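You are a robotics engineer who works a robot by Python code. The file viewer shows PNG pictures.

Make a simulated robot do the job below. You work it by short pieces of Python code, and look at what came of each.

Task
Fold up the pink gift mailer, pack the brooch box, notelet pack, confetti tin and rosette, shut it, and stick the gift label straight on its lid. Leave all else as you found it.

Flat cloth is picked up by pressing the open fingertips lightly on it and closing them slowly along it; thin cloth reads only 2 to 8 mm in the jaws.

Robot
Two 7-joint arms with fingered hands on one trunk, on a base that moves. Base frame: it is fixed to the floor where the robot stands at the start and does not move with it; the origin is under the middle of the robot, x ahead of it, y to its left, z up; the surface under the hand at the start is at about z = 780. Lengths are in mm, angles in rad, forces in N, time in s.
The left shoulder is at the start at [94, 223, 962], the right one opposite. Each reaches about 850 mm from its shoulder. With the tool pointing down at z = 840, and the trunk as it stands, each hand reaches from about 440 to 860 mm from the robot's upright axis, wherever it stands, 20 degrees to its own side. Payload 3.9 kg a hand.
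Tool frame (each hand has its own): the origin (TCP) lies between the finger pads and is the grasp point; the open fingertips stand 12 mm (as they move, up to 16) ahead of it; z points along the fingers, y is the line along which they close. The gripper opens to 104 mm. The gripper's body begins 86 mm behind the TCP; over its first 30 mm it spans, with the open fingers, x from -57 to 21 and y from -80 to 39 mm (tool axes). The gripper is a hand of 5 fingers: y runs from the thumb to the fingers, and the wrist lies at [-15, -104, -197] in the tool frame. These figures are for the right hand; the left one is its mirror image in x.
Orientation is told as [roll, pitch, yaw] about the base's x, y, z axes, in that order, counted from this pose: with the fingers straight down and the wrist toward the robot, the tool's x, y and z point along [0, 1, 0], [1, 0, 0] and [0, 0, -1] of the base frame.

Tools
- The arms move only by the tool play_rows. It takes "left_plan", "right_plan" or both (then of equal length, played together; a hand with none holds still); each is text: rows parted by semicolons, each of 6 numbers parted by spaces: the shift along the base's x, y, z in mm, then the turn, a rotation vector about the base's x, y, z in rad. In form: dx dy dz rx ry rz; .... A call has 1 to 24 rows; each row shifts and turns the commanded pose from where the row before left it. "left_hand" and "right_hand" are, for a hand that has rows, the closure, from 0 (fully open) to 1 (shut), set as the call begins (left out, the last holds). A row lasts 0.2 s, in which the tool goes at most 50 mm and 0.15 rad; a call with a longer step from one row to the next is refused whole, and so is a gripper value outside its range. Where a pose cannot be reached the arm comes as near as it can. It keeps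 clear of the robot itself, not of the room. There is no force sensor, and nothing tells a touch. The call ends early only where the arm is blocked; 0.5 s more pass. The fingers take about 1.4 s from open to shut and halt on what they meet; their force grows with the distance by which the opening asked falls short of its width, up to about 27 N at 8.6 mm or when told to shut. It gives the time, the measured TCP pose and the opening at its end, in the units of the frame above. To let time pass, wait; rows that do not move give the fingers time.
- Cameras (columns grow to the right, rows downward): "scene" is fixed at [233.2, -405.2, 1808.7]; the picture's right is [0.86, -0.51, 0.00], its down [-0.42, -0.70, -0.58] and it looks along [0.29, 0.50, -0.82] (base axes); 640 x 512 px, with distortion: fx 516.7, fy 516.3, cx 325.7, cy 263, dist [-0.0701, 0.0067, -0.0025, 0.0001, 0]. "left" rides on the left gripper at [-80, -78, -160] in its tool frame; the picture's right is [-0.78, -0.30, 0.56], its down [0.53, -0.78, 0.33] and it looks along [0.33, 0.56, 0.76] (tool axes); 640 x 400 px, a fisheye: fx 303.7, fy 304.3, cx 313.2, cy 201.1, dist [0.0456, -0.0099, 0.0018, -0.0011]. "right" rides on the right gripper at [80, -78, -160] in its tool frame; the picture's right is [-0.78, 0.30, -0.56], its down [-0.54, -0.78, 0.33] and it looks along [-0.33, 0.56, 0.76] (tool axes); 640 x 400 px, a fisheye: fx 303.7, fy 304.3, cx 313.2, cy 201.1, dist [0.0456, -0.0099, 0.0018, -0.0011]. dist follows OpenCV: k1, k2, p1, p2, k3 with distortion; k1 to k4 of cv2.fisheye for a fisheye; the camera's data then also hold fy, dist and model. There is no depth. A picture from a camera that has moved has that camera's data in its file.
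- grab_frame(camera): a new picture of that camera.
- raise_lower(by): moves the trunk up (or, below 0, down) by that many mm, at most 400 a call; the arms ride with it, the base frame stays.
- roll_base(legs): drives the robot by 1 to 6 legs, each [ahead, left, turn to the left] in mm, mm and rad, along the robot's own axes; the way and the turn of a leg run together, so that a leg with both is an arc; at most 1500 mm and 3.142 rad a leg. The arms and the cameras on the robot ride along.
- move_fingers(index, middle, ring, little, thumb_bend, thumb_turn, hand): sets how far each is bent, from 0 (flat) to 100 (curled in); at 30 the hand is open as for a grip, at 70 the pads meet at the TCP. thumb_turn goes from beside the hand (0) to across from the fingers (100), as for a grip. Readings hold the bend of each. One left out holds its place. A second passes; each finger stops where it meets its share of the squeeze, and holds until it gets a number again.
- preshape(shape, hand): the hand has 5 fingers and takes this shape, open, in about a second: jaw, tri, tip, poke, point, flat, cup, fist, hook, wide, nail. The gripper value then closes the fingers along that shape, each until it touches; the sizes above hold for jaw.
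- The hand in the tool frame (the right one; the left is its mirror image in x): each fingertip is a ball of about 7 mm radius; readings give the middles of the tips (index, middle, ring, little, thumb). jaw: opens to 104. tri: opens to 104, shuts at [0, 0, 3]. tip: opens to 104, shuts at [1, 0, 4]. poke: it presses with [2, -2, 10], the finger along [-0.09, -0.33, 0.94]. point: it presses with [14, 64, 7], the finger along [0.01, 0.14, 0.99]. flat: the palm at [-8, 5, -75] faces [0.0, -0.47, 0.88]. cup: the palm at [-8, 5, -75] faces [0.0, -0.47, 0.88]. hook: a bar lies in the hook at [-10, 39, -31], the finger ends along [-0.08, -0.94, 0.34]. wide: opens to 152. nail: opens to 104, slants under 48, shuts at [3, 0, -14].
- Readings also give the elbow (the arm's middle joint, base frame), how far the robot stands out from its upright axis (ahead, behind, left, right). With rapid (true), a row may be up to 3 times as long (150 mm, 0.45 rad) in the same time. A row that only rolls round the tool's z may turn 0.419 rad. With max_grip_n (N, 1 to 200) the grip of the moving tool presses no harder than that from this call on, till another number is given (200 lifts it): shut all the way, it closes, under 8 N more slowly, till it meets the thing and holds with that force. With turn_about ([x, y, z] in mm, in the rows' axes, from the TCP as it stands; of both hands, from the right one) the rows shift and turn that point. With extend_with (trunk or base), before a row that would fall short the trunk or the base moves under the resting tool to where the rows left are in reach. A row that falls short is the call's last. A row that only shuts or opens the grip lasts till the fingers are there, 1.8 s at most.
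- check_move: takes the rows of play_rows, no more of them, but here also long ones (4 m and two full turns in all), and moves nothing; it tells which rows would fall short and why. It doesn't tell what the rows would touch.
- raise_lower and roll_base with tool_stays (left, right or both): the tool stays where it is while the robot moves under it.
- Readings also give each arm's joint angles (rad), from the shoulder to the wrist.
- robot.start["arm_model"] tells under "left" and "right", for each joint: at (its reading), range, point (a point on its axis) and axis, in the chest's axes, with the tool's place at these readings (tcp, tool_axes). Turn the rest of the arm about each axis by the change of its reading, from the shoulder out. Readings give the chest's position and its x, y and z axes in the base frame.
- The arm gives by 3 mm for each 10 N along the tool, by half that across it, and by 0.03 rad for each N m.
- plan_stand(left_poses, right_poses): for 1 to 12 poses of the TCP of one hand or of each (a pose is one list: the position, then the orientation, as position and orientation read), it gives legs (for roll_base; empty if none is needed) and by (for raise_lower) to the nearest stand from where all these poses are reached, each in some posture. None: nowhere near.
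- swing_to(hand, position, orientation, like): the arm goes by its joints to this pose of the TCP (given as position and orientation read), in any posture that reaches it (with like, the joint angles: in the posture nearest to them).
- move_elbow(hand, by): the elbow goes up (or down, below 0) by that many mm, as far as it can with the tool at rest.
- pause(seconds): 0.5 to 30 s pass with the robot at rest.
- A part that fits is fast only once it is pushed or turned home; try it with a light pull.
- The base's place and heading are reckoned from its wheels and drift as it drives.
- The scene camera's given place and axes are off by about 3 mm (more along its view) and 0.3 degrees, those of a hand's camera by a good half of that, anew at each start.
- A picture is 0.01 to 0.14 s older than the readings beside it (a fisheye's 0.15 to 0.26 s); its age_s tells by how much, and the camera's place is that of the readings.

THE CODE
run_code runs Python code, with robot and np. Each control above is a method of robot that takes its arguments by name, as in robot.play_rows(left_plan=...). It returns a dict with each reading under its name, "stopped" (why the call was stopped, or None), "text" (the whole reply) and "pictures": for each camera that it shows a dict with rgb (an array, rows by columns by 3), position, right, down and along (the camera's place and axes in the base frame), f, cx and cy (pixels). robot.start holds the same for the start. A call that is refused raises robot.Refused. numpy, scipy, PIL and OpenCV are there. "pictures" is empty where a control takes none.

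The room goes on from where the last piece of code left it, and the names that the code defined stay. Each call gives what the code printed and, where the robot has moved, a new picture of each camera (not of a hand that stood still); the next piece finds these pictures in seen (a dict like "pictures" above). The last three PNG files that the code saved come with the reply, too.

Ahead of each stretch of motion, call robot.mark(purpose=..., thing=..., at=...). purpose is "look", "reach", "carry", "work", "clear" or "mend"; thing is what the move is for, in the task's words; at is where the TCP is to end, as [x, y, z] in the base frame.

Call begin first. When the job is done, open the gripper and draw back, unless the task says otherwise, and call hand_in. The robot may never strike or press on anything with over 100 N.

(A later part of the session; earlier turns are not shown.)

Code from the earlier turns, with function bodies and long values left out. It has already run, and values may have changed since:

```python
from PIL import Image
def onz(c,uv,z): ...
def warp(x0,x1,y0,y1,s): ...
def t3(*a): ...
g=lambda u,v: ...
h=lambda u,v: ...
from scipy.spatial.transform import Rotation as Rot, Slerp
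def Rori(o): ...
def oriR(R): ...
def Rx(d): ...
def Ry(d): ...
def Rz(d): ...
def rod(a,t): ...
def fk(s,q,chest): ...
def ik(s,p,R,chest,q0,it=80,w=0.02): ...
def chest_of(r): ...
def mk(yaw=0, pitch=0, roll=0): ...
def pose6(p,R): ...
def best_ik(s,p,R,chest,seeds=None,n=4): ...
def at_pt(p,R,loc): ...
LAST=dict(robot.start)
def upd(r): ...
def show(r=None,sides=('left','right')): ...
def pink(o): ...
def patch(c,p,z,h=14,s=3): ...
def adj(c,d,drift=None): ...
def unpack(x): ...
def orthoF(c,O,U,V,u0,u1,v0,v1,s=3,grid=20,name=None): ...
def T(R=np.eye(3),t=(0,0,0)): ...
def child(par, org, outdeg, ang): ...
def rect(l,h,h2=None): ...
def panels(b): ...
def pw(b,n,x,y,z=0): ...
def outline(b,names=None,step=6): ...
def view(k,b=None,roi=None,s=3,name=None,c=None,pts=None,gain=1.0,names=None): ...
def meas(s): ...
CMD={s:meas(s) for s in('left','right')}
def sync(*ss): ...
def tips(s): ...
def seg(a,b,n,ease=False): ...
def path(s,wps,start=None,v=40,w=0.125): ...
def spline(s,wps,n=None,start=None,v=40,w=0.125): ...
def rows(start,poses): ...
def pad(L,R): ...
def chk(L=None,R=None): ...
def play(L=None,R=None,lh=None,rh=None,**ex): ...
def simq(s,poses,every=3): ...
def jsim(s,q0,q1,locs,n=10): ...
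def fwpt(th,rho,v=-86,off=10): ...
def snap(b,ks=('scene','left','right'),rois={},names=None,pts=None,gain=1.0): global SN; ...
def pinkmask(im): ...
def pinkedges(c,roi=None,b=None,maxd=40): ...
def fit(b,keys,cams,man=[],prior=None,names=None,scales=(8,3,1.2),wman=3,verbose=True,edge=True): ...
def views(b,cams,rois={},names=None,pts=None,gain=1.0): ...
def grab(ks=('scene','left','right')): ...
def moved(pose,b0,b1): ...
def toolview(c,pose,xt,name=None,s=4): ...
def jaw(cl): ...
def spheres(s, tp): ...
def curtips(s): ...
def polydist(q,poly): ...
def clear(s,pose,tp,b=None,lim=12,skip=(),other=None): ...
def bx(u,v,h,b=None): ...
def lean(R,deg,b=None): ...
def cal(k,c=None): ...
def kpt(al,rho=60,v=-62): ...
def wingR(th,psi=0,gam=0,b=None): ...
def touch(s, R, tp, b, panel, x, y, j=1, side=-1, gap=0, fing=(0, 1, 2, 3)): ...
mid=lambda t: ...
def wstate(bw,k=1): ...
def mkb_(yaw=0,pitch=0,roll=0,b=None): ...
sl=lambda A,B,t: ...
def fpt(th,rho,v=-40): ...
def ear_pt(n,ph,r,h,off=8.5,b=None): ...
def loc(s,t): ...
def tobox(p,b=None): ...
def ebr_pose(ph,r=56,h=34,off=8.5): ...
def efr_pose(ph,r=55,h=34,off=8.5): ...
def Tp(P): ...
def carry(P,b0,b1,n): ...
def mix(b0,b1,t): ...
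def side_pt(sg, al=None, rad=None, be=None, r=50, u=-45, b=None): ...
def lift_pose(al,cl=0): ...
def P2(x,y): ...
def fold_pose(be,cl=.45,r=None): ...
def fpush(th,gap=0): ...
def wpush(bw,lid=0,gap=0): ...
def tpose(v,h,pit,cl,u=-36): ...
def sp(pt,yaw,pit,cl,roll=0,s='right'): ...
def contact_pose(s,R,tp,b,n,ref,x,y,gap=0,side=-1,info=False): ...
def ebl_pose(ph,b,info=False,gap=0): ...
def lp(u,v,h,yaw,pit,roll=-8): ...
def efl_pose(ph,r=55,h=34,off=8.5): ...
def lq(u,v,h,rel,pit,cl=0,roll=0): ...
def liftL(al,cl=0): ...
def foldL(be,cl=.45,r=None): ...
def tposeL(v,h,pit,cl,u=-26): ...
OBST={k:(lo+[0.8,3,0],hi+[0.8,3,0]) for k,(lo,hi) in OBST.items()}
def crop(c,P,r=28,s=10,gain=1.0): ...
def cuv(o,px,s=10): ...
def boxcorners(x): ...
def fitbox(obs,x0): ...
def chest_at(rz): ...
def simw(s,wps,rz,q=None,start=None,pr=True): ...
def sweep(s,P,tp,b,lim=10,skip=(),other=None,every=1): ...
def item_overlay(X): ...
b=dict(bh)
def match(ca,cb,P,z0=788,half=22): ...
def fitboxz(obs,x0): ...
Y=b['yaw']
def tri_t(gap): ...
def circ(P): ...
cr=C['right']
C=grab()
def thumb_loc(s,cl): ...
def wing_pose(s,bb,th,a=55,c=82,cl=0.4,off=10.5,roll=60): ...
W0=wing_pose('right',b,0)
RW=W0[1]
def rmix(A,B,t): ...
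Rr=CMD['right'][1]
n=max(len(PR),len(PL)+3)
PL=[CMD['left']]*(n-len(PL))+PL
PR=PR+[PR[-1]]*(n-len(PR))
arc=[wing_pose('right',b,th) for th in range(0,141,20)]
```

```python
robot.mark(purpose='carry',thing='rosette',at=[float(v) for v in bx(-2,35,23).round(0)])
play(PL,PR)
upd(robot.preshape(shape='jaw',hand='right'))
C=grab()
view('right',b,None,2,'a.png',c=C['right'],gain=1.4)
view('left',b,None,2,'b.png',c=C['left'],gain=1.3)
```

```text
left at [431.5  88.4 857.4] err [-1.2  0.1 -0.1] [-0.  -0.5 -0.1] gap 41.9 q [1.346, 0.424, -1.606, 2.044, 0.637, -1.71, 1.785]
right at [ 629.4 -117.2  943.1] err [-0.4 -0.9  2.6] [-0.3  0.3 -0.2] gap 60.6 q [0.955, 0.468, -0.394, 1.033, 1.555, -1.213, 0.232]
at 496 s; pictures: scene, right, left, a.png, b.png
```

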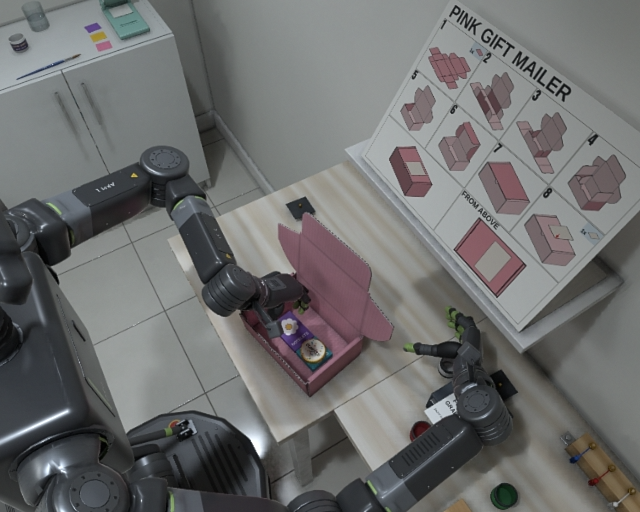

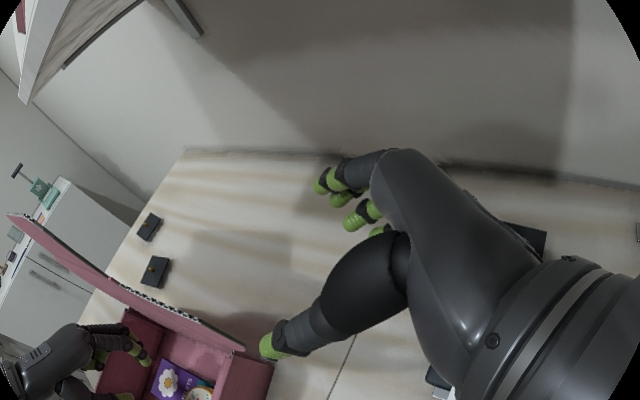

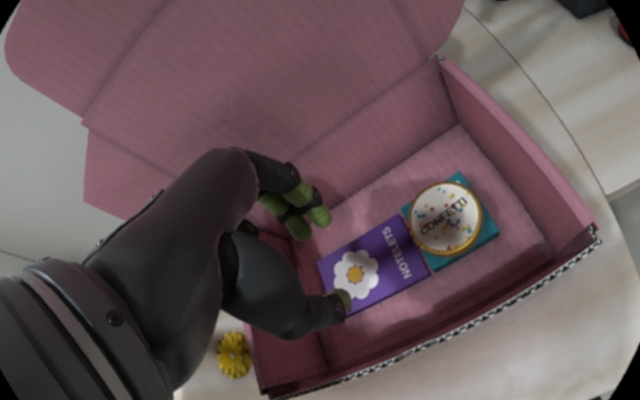

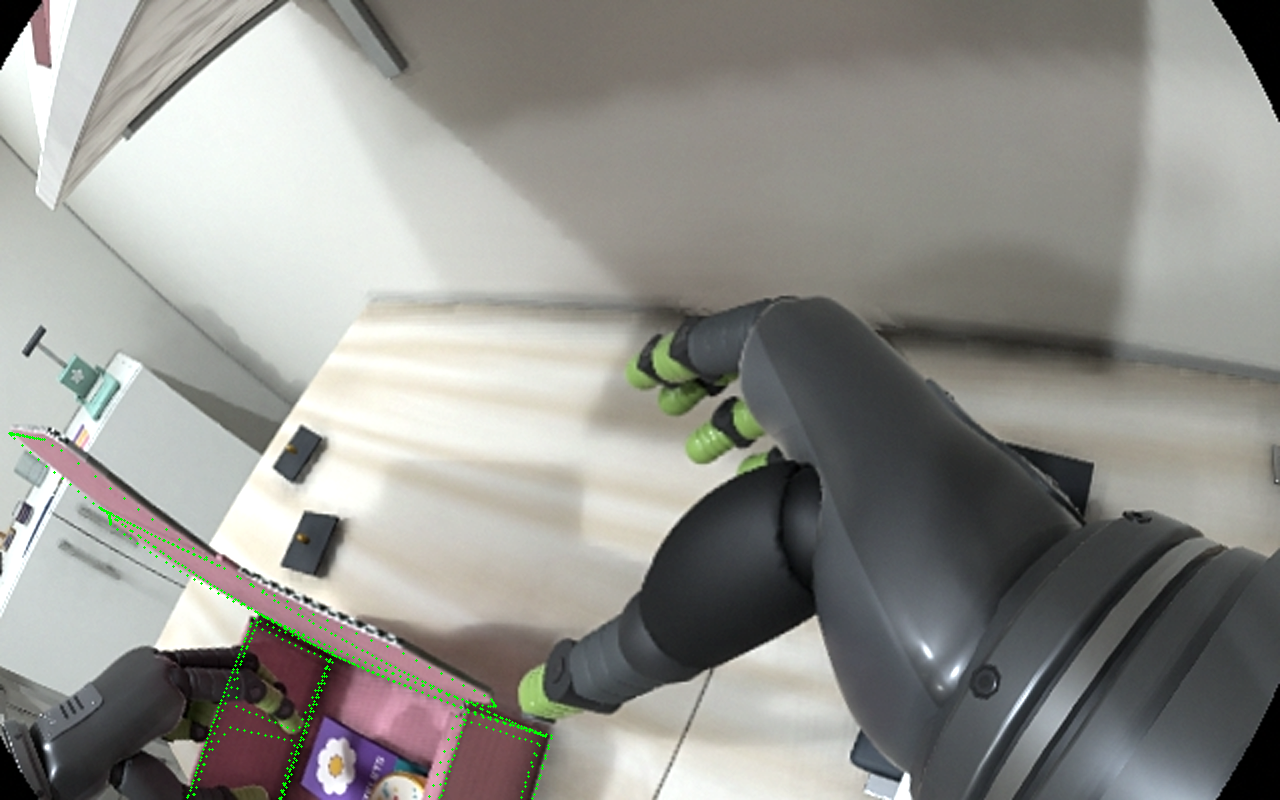

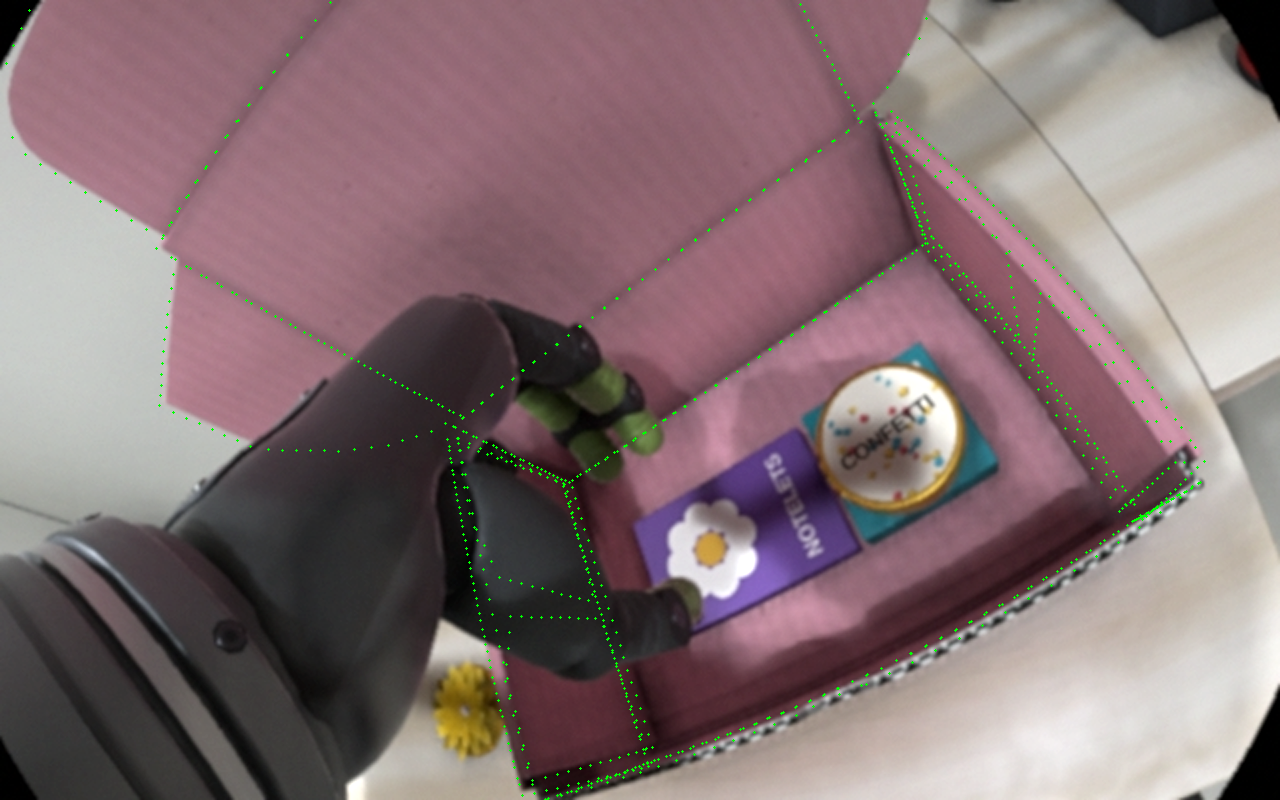

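```python
cl=C['left']
for z in(786,788,792): print(onz(cl,cuv((0,0),(465,712),2),z).round(1))
rp=onz(cl,cuv((0,0),(465,712),2),788); print(tobox(rp))
Image.fromarray(np.hstack([crop(cl,rp,r=35,s=8,gain=1.3),crop(C['scene'],rp,r=35,s=8,gain=1.3)])).save('a.png')
```

```text
[381.5 255.  786. ]
[381.4 252.7 788. ]
[381.3 248.2 792. ]
[-19.203 206.388   5.5  ]
at 496 s; pictures: a.png
```

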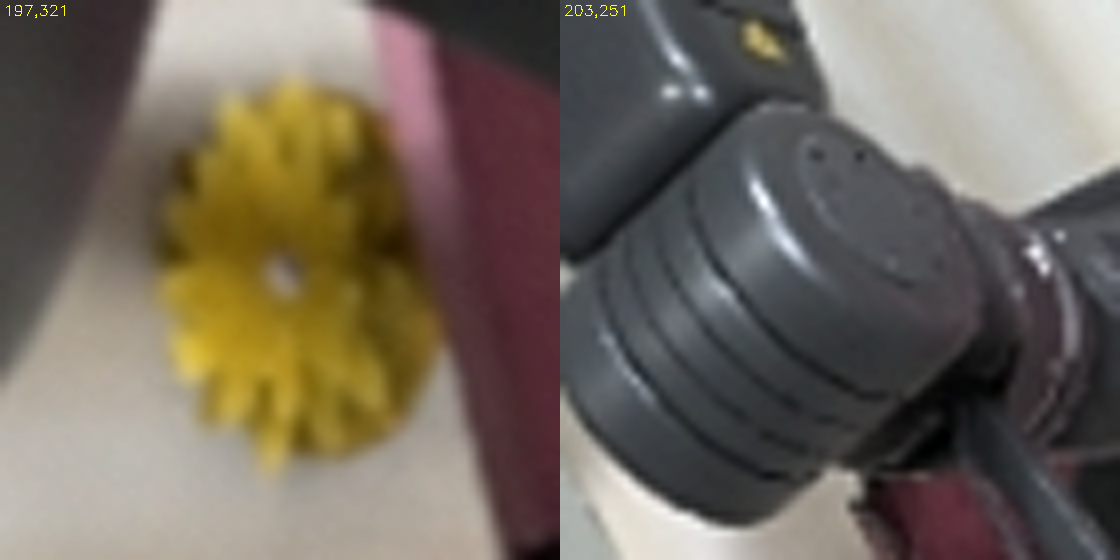

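```python
PL=spline('left',[(bx(-6,55,106),mk(Y-4)),(bx(-14,150,106),mk(-3)),((381.5,250,850),mk(-10)),((381.5,253,824),mk(-10))],v=36)
sweep('left',PL,tri_t(75),b,lim=12); simq('left',PL)
robot.mark(purpose='mend',thing='rosette',at=[381,253,824])
play(PL,lh=0.3)
C=grab(); CR=dict(C)
view('left',None,(160,100,460,390),3.5,'b.png',c=C['left'],gain=1.3,pts=[rp])
view('scene',None,(200,240,290,330),10,'a.png',c=C['scene'],gain=1.2,pts=[rp])
```

```text
2 [ 1.4   0.76 -1.58  2.28  0.69 -1.54  1.56] 0.0 0.0 elb [ 270.  477. 1096.] wr [ 303.  176. 1086.]
5 [ 1.33  1.15 -1.66  2.37  0.6  -1.16  1.27] 0.0 0.0 elb [ 170.  557. 1106.] wr [ 281.  280. 1052.]
6 [ 1.26  1.15 -1.69  2.32  0.51 -1.09  1.29] 0.0 0.0 elb [ 167.  557. 1096.] wr [ 281.  286. 1021.]
left at [378.4 255.3 825.8] err [-3.1  2.3  1.8] [-0.1  0.  -0.2] gap 71.2 q [1.264, 1.15, -1.702, 2.335, 0.501, -1.094, 1.29]
right at [ 629.5 -116.5  944.2] err [-0.3 -0.2  3.7] [-0.4  0.3 -0.2] gap 98.9 q [0.955, 0.464, -0.396, 1.021, 1.557, -1.213, 0.223]
at 498 s; pictures: scene, left, b.png, a.png
```

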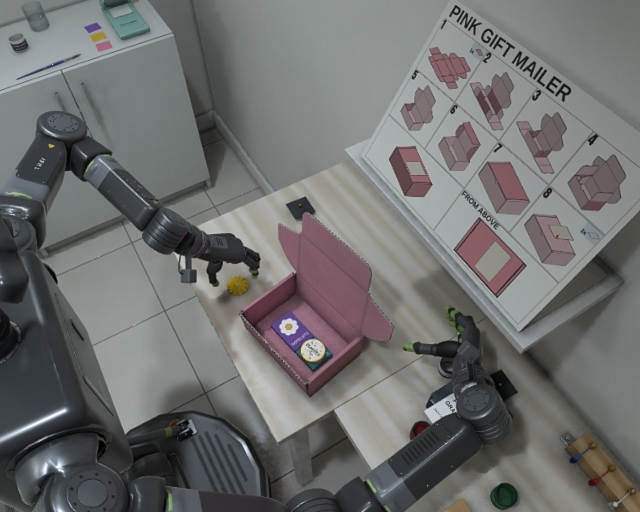

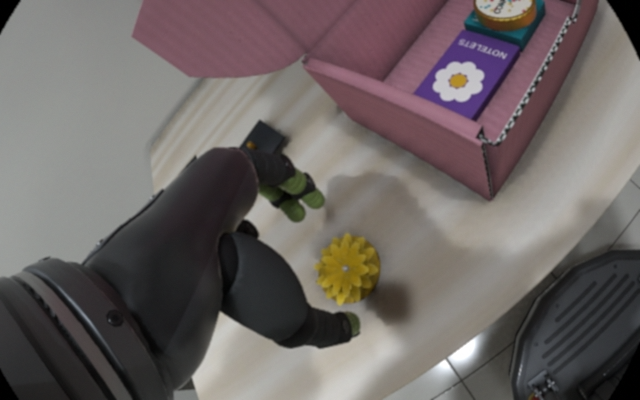

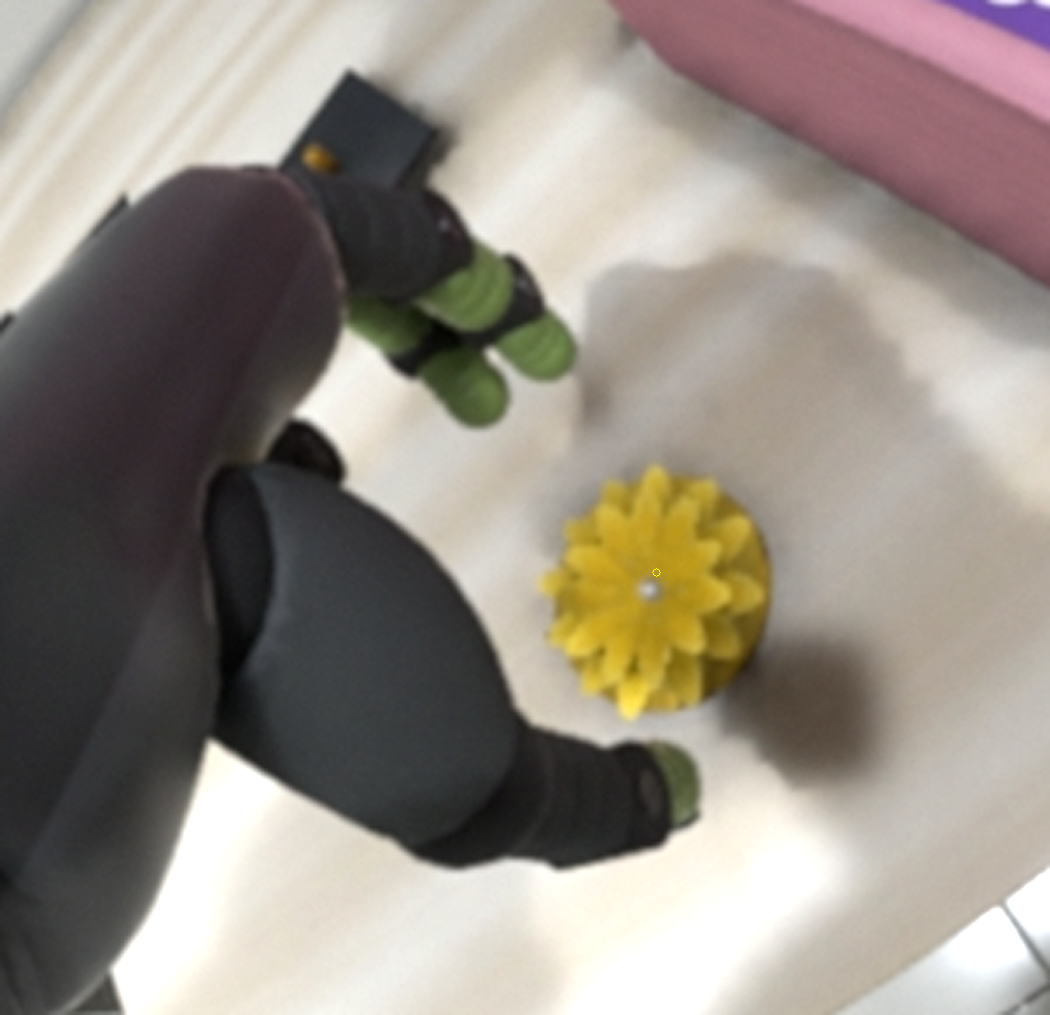

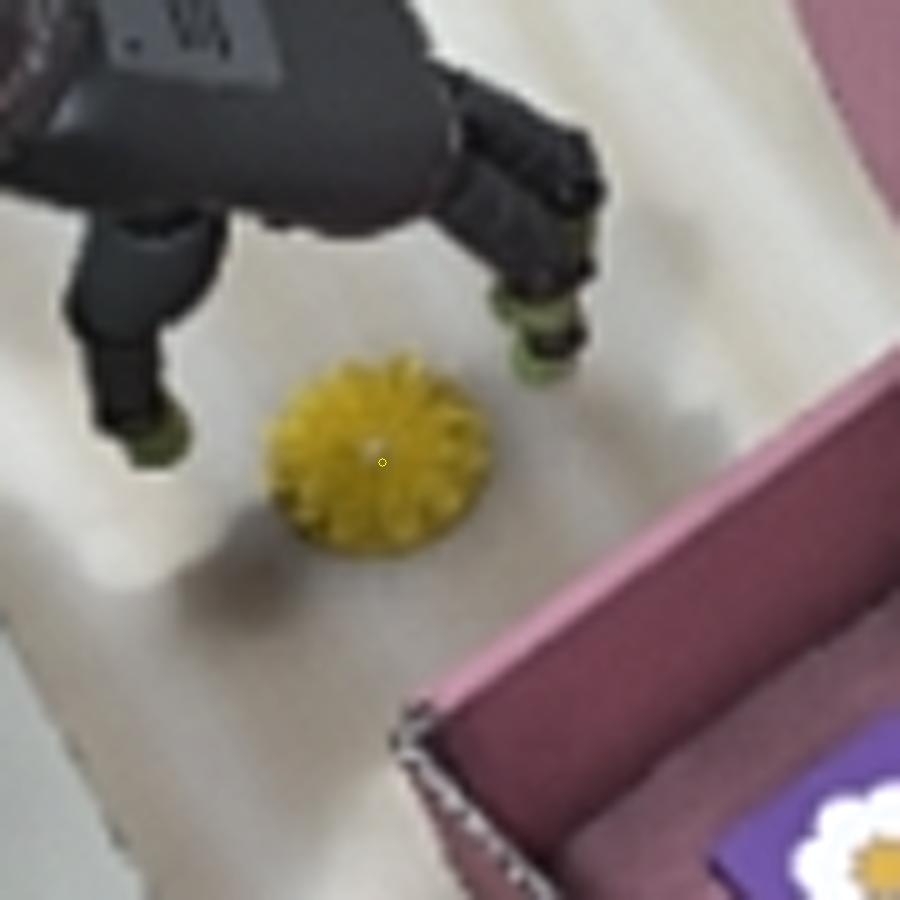

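```python
cl=CR['left']
cc,dd=circ(onz(cl,[cuv((160,100),p,3.5) for p in[(772,590),(763,535),(757,645),(728,688),(680,712),(735,497),(695,478)]],782)); pc=onz(cl,cuv((160,100),(648,589),3.5),787.5); print(cc,dd,pc)
err=meas('left')[0]-CMD['left'][0]
ctr=(cc+pc[:2])/2
gR=np.array([ctr[0]-err[0]*0.8,ctr[1]-err[1]*0.8,788.3]); print(gR)
play(seg(CMD['left'],(gR,mk(-10,0.7)),3,ease=True))
print(tips('left').round(1)[[0,1,4]],'off',(meas('left')[0][:2]-ctr).round(1))
C=grab()
view('left',None,(160,100,460,390),3.5,'b.png',c=C['left'],gain=1.3,pts=[np.r_[meas('left')[0][:2],787.5]])
```

```text
[380.  256.7] 52.3 [379.78  256.438 787.5  ]
[382.37  254.729 788.3  ]
left at [381.5 255.5 791.4] err [-0.9  0.8  3.1] [ 0.1  0.2 -0.1] gap 71.6 q [1.173, 1.119, -1.719, 2.269, 0.382, -1.042, 1.333]
right at [ 627.7 -117.   942.9] err [-2.1 -0.7  2.4] [-0.4  0.3 -0.2] gap 98.9 q [0.955, 0.464, -0.396, 1.018, 1.557, -1.213, 0.222]
[[422.2 239.1 788.2]
 [425.  257.1 786.9]
 [338.  264.  787.6]] off [ 1.6 -1.1]
at 499 s; pictures: scene, left, b.png
```

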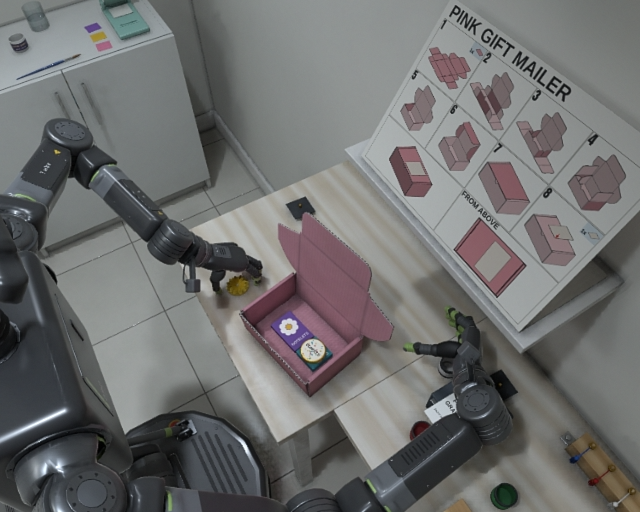

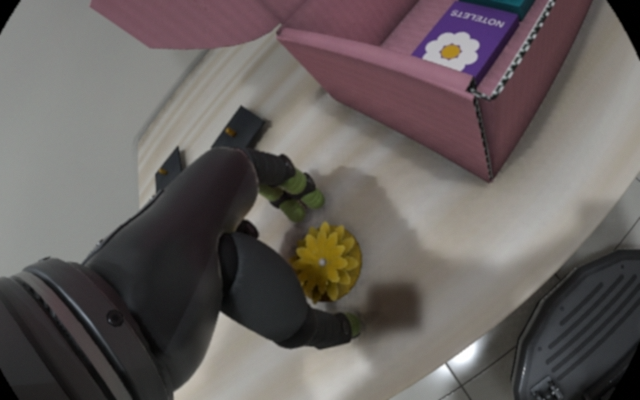

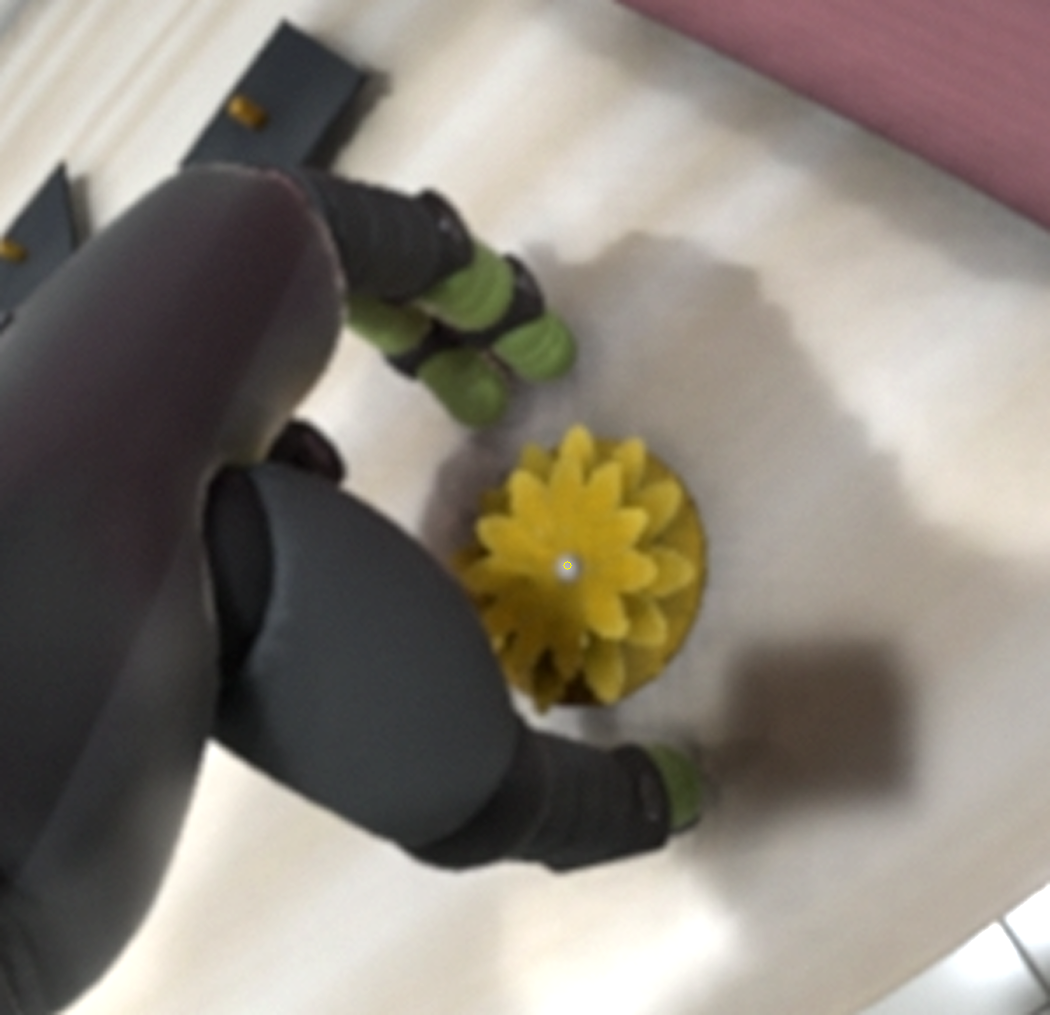

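```python
pl,Rl=CMD['left']
play([(pl,Rl)],lh=0.68,max_grip_n=8)
print(LAST['left_fingertips'])
if LAST['left_finger_gap']>47.5:
    play([(pl+[0,0,1],Rl),(pl+[0,0,1.5],Rl),(pl+[0,0,1.6],Rl)]); print(LAST['left_fingertips'])
C=grab()
view('left',None,(160,100,460,390),3.5,'b.png',c=C['left'],gain=1.3,pts=[np.r_[meas('left')[0][:2],787.5]])
```

```text
left at [379.  253.1 792.6] err [-3.4 -1.6  4.3] [-0.   0.4 -0.1] gap 48.5 q [1.175, 1.119, -1.719, 2.271, 0.389, -1.042, 1.332]
right at [ 629.5 -116.7  943.8] err [-0.3 -0.4  3.3] [-0.4  0.3 -0.2] gap 98.9 q [0.955, 0.463, -0.396, 1.018, 1.557, -1.213, 0.222]
[[-9.8, 26.2, 3.8], [9.4, 28.2, 3.9], [24.5, -7.3, -56.5], [37.3, -8.5, -62.3], [1.0, -35.7, 2.3]]
left at [380.5 254.5 791.3] err [-1.9 -0.2  1.4] [-0.   0.3 -0.1] gap 43.8 q [1.175, 1.119, -1.717, 2.269, 0.389, -1.04, 1.332]
right at [ 629.7 -116.8  943.7] err [-0.1 -0.5  3.2] [-0.4  0.3 -0.2] gap 98.9 q [0.955, 0.464, -0.396, 1.019, 1.557, -1.213, 0.222]
[[-8.6, 23.3, 3.5], [8.6, 25.9, 3.3], [25.6, -6.3, -62.9], [36.0, -6.4, -68.5], [0.2, -36.0, 2.6]]
at 501 s; pictures: scene, left, b.png
```

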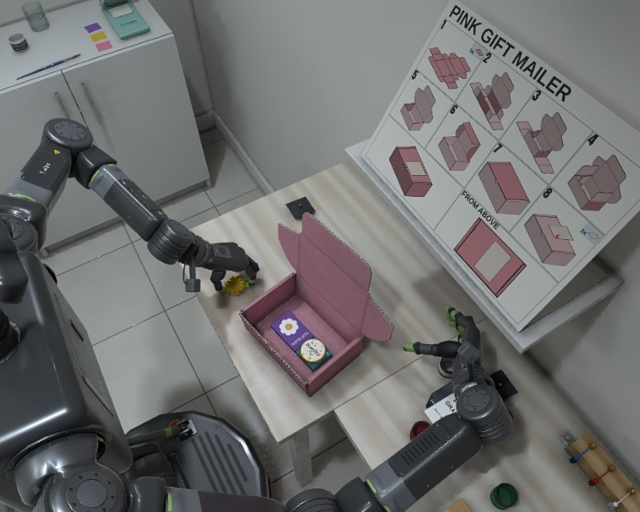

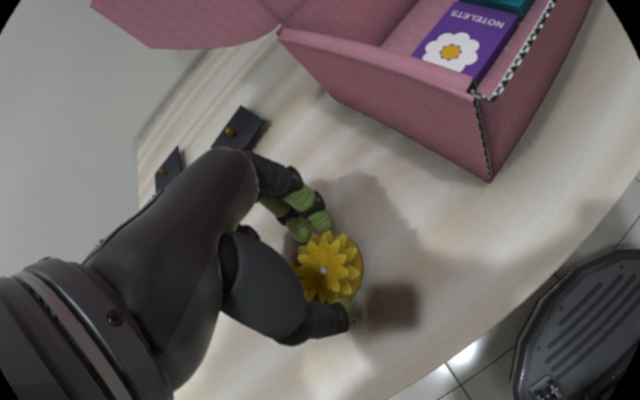

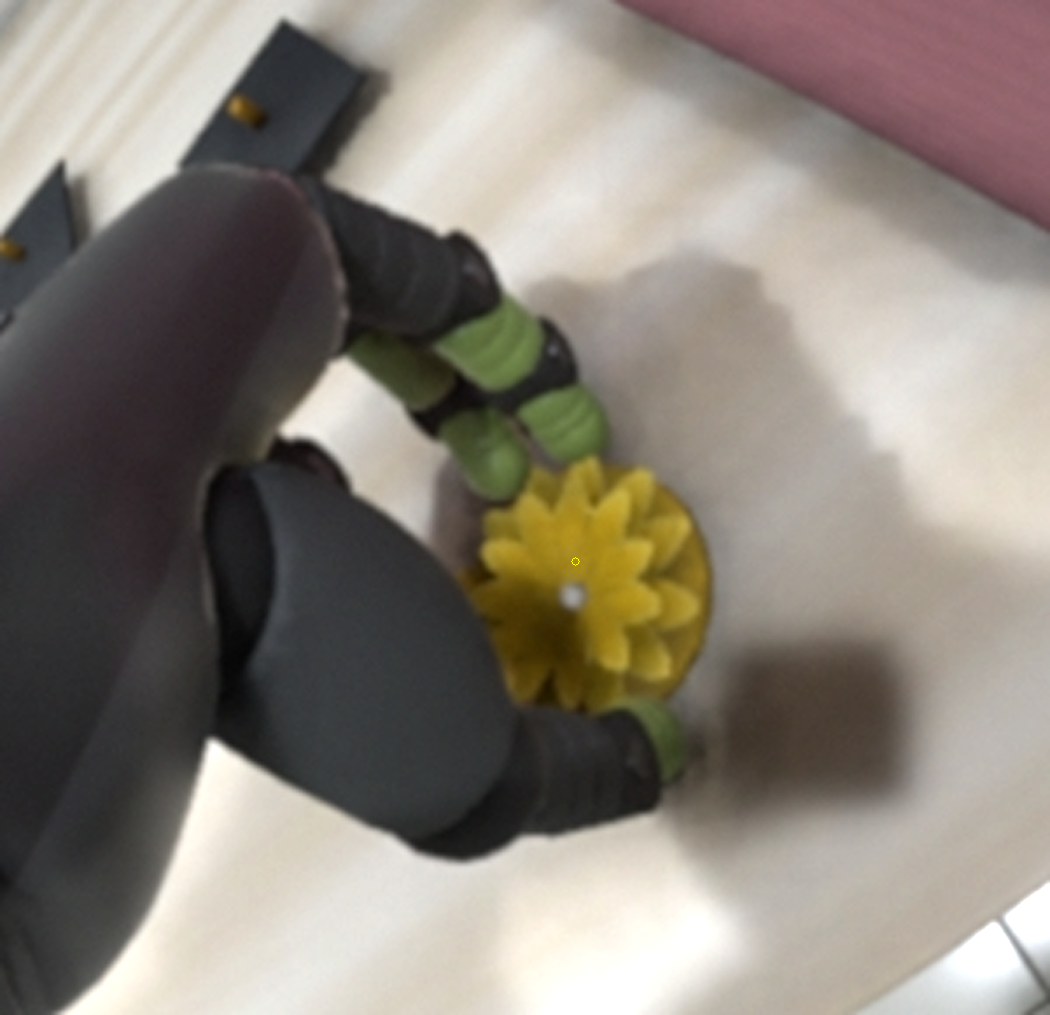

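```python
pl,Rl=CMD['left']
PL=spline('left',[(pl+[0,0,14],Rl),(pl+[2,-15,62],mk(-6)),(bx(-8,140,104),mk(2)),(bx(-2,60,104),mk(Y)),(bx(3,35,70),mk(Y)),(bx(3,35,34),mk(Y))],v=34)
sweep('left',PL[1:],tri_t(46),b,lim=10)
robot.mark(purpose='carry',thing='rosette',at=[float(v) for v in bx(3,35,23).round(0)])
play(PL)
print(LAST['left_fingertips'])
C=grab()
view('left',b,None,2,'b.png',c=C['left'],gain=1.3)
```

```text
left at [437.2  90.3 816.5] err [-0.4  1.   0. ] [ 0.1  0.  -0.2] gap 34.4 q [1.278, 0.422, -1.655, 1.974, 0.557, -1.63, 1.782]
right at [ 630.  -117.6  943.4] err [ 0.2 -1.3  2.9] [-0.4  0.3 -0.2] gap 98.9 q [0.955, 0.468, -0.394, 1.031, 1.555, -1.213, 0.23]
[[-8.6, 23.3, 3.5], [9.6, 22.3, 4.0], [24.5, -7.2, -54.9], [35.6, -8.1, -61.2], [-0.2, -25.4, 2.0]]
at 503 s; pictures: scene, left, b.png
```

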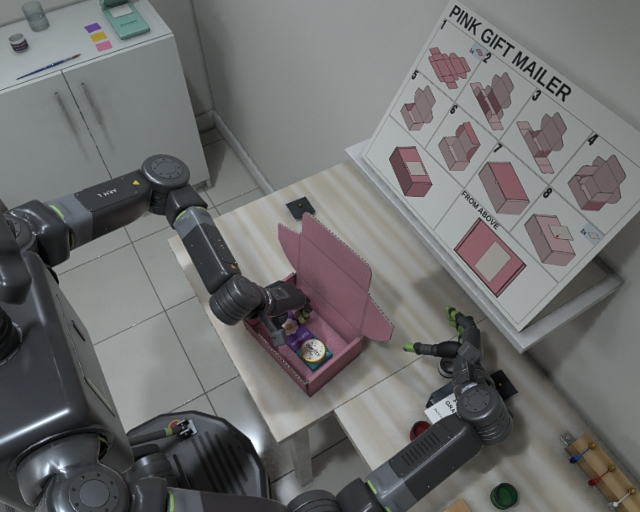

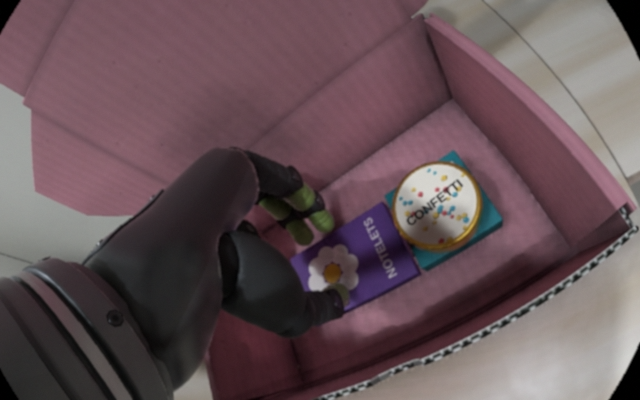

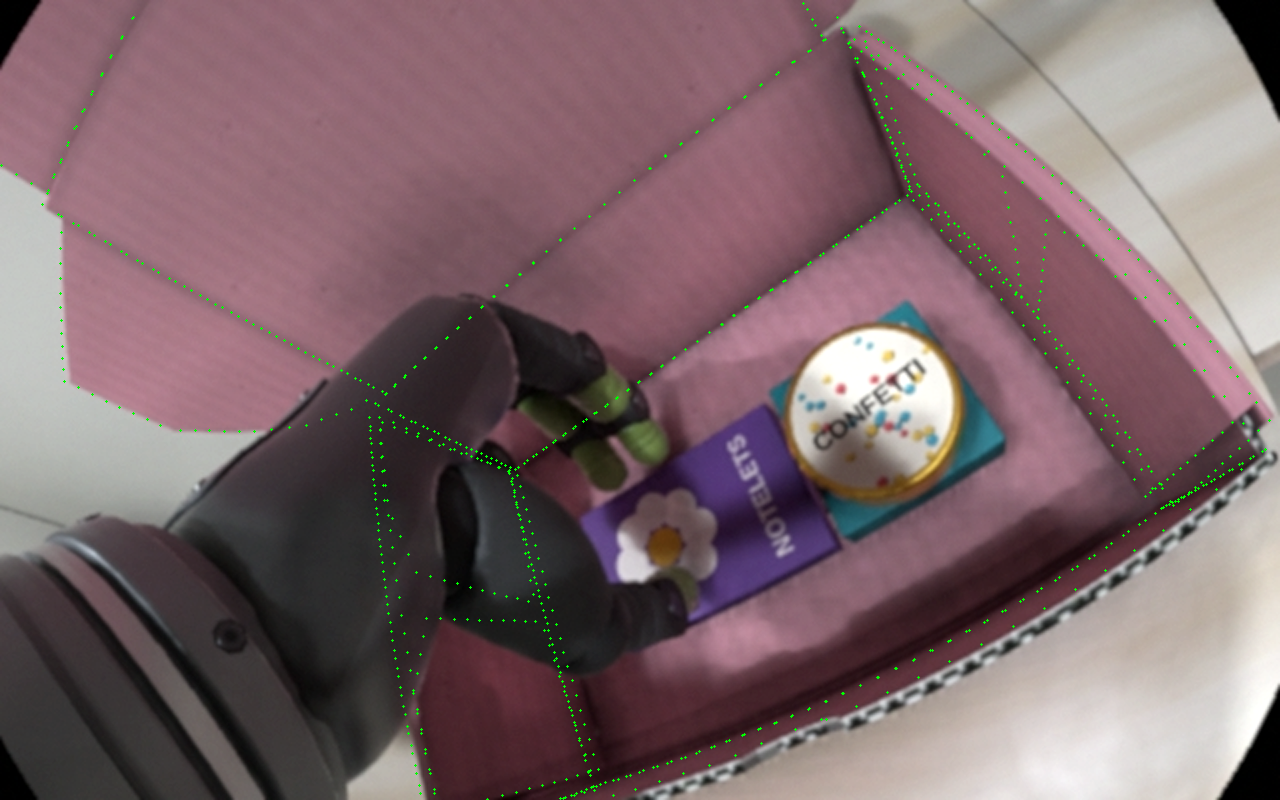

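```python
view('scene',None,(150,200,350,420),5,'a.png',c=C['scene'],gain=1.3)
view('right',None,(0,200,320,400),4,'b.png',c=C['right'],gain=1.3,pts=[(378,256,787)])
view('left',None,(100,250,400,400),4,'c.png',c=C['left'],gain=2,pts=[(378,256,787)])
```

```text
at 503 s; pictures: a.png, b.png, c.png
```

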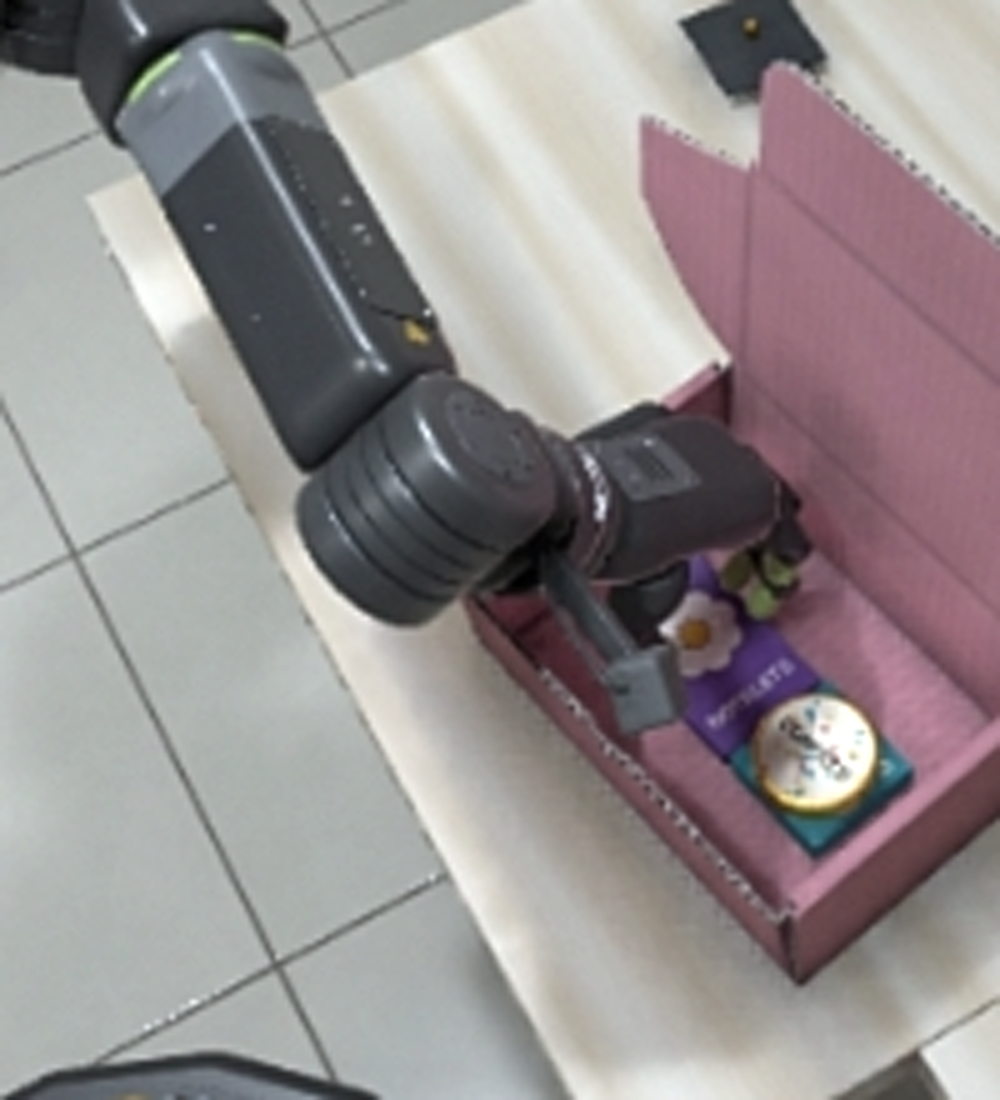

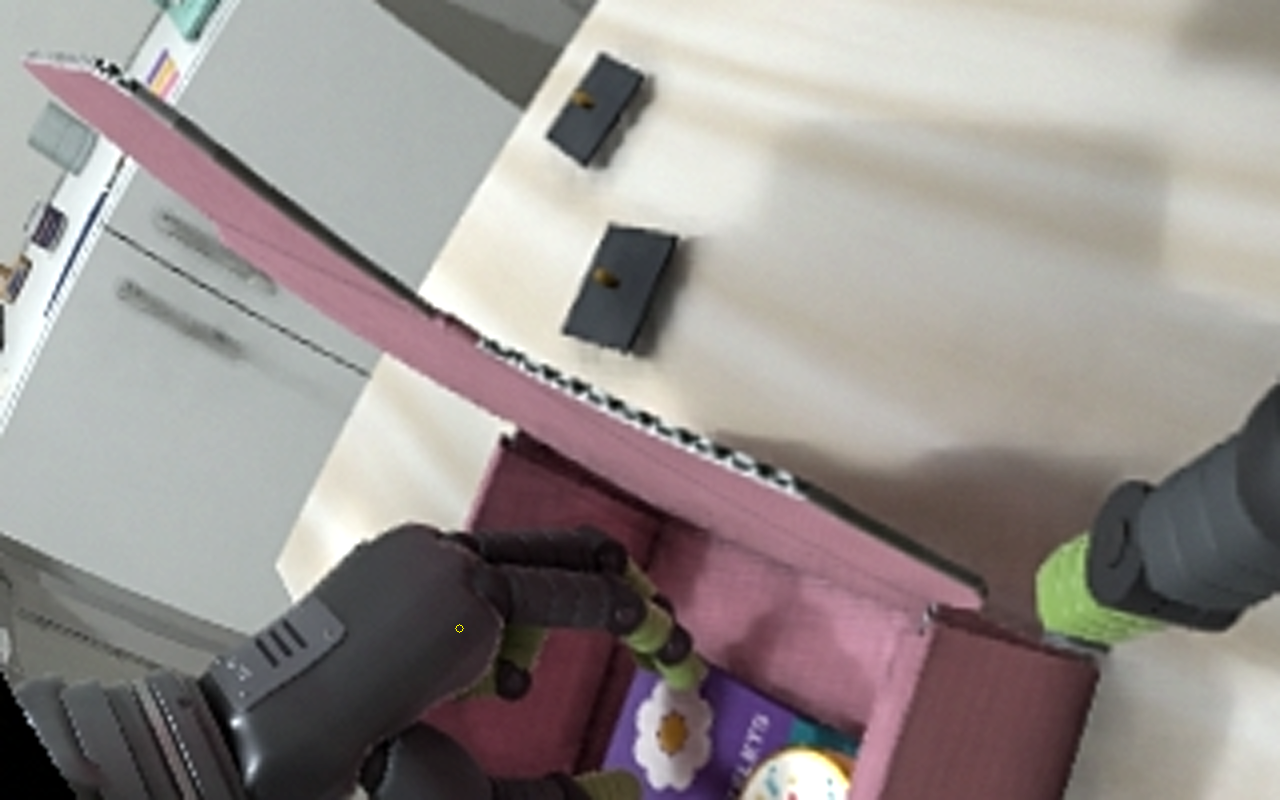

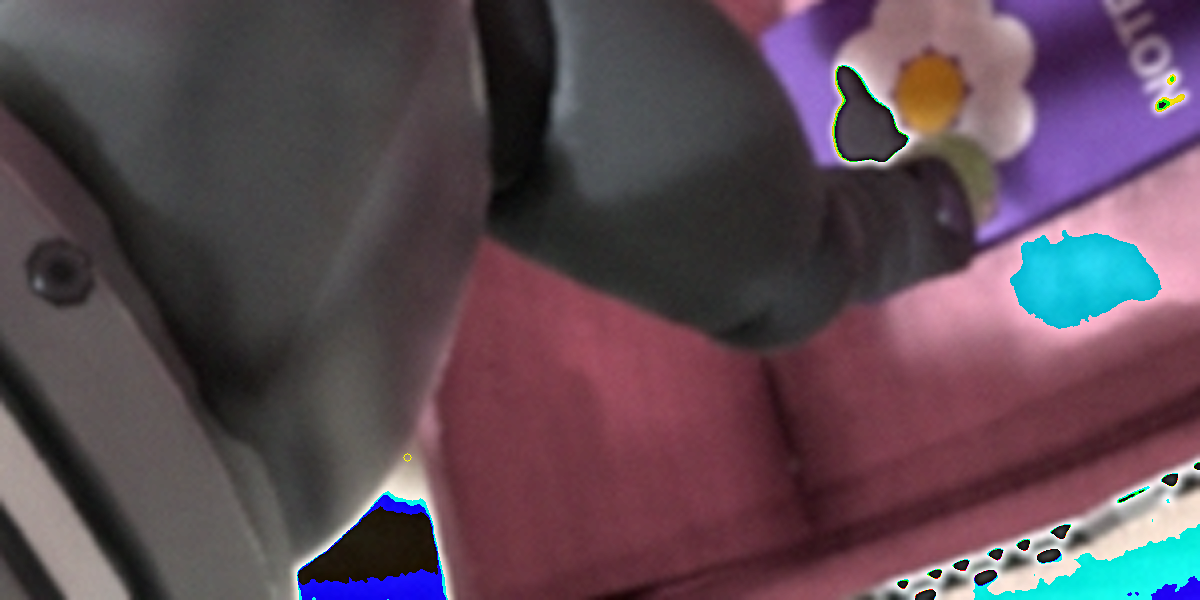

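```python
PL=spline('left',[(bx(0,38,75),mk(Y)),(bx(-8,70,108),mk(Y-6)),(bx(-16,190,110),mk(-10))],v=38)
sweep('left',PL,tri_t(70),b,lim=8)
robot.mark(purpose='mend',thing='rosette',at=[float(v) for v in PL[-1][0].round(0)])
play(PL,lh=0.33)
C=grab(); CR=dict(C)
view('left',None,None,2,'b.png',c=C['left'],gain=1.2)
view('scene',None,(170,220,330,380),6,'a.png',c=C['scene'],gain=1.2)
```

```text
left at [387.1 236.7 892. ] err [-0.8 -0.6 -0.5] [-0.1 -0.3 -0.2] gap 68.8 q [1.398, 1.117, -1.58, 2.398, 0.731, -1.239, 1.236]
right at [ 628.3 -116.   943.8] err [-1.5  0.3  3.3] [-0.4  0.3 -0.2] gap 98.9 q [0.956, 0.466, -0.396, 1.026, 1.555, -1.215, 0.229]
at 505 s; pictures: scene, left, b.png, a.png
```

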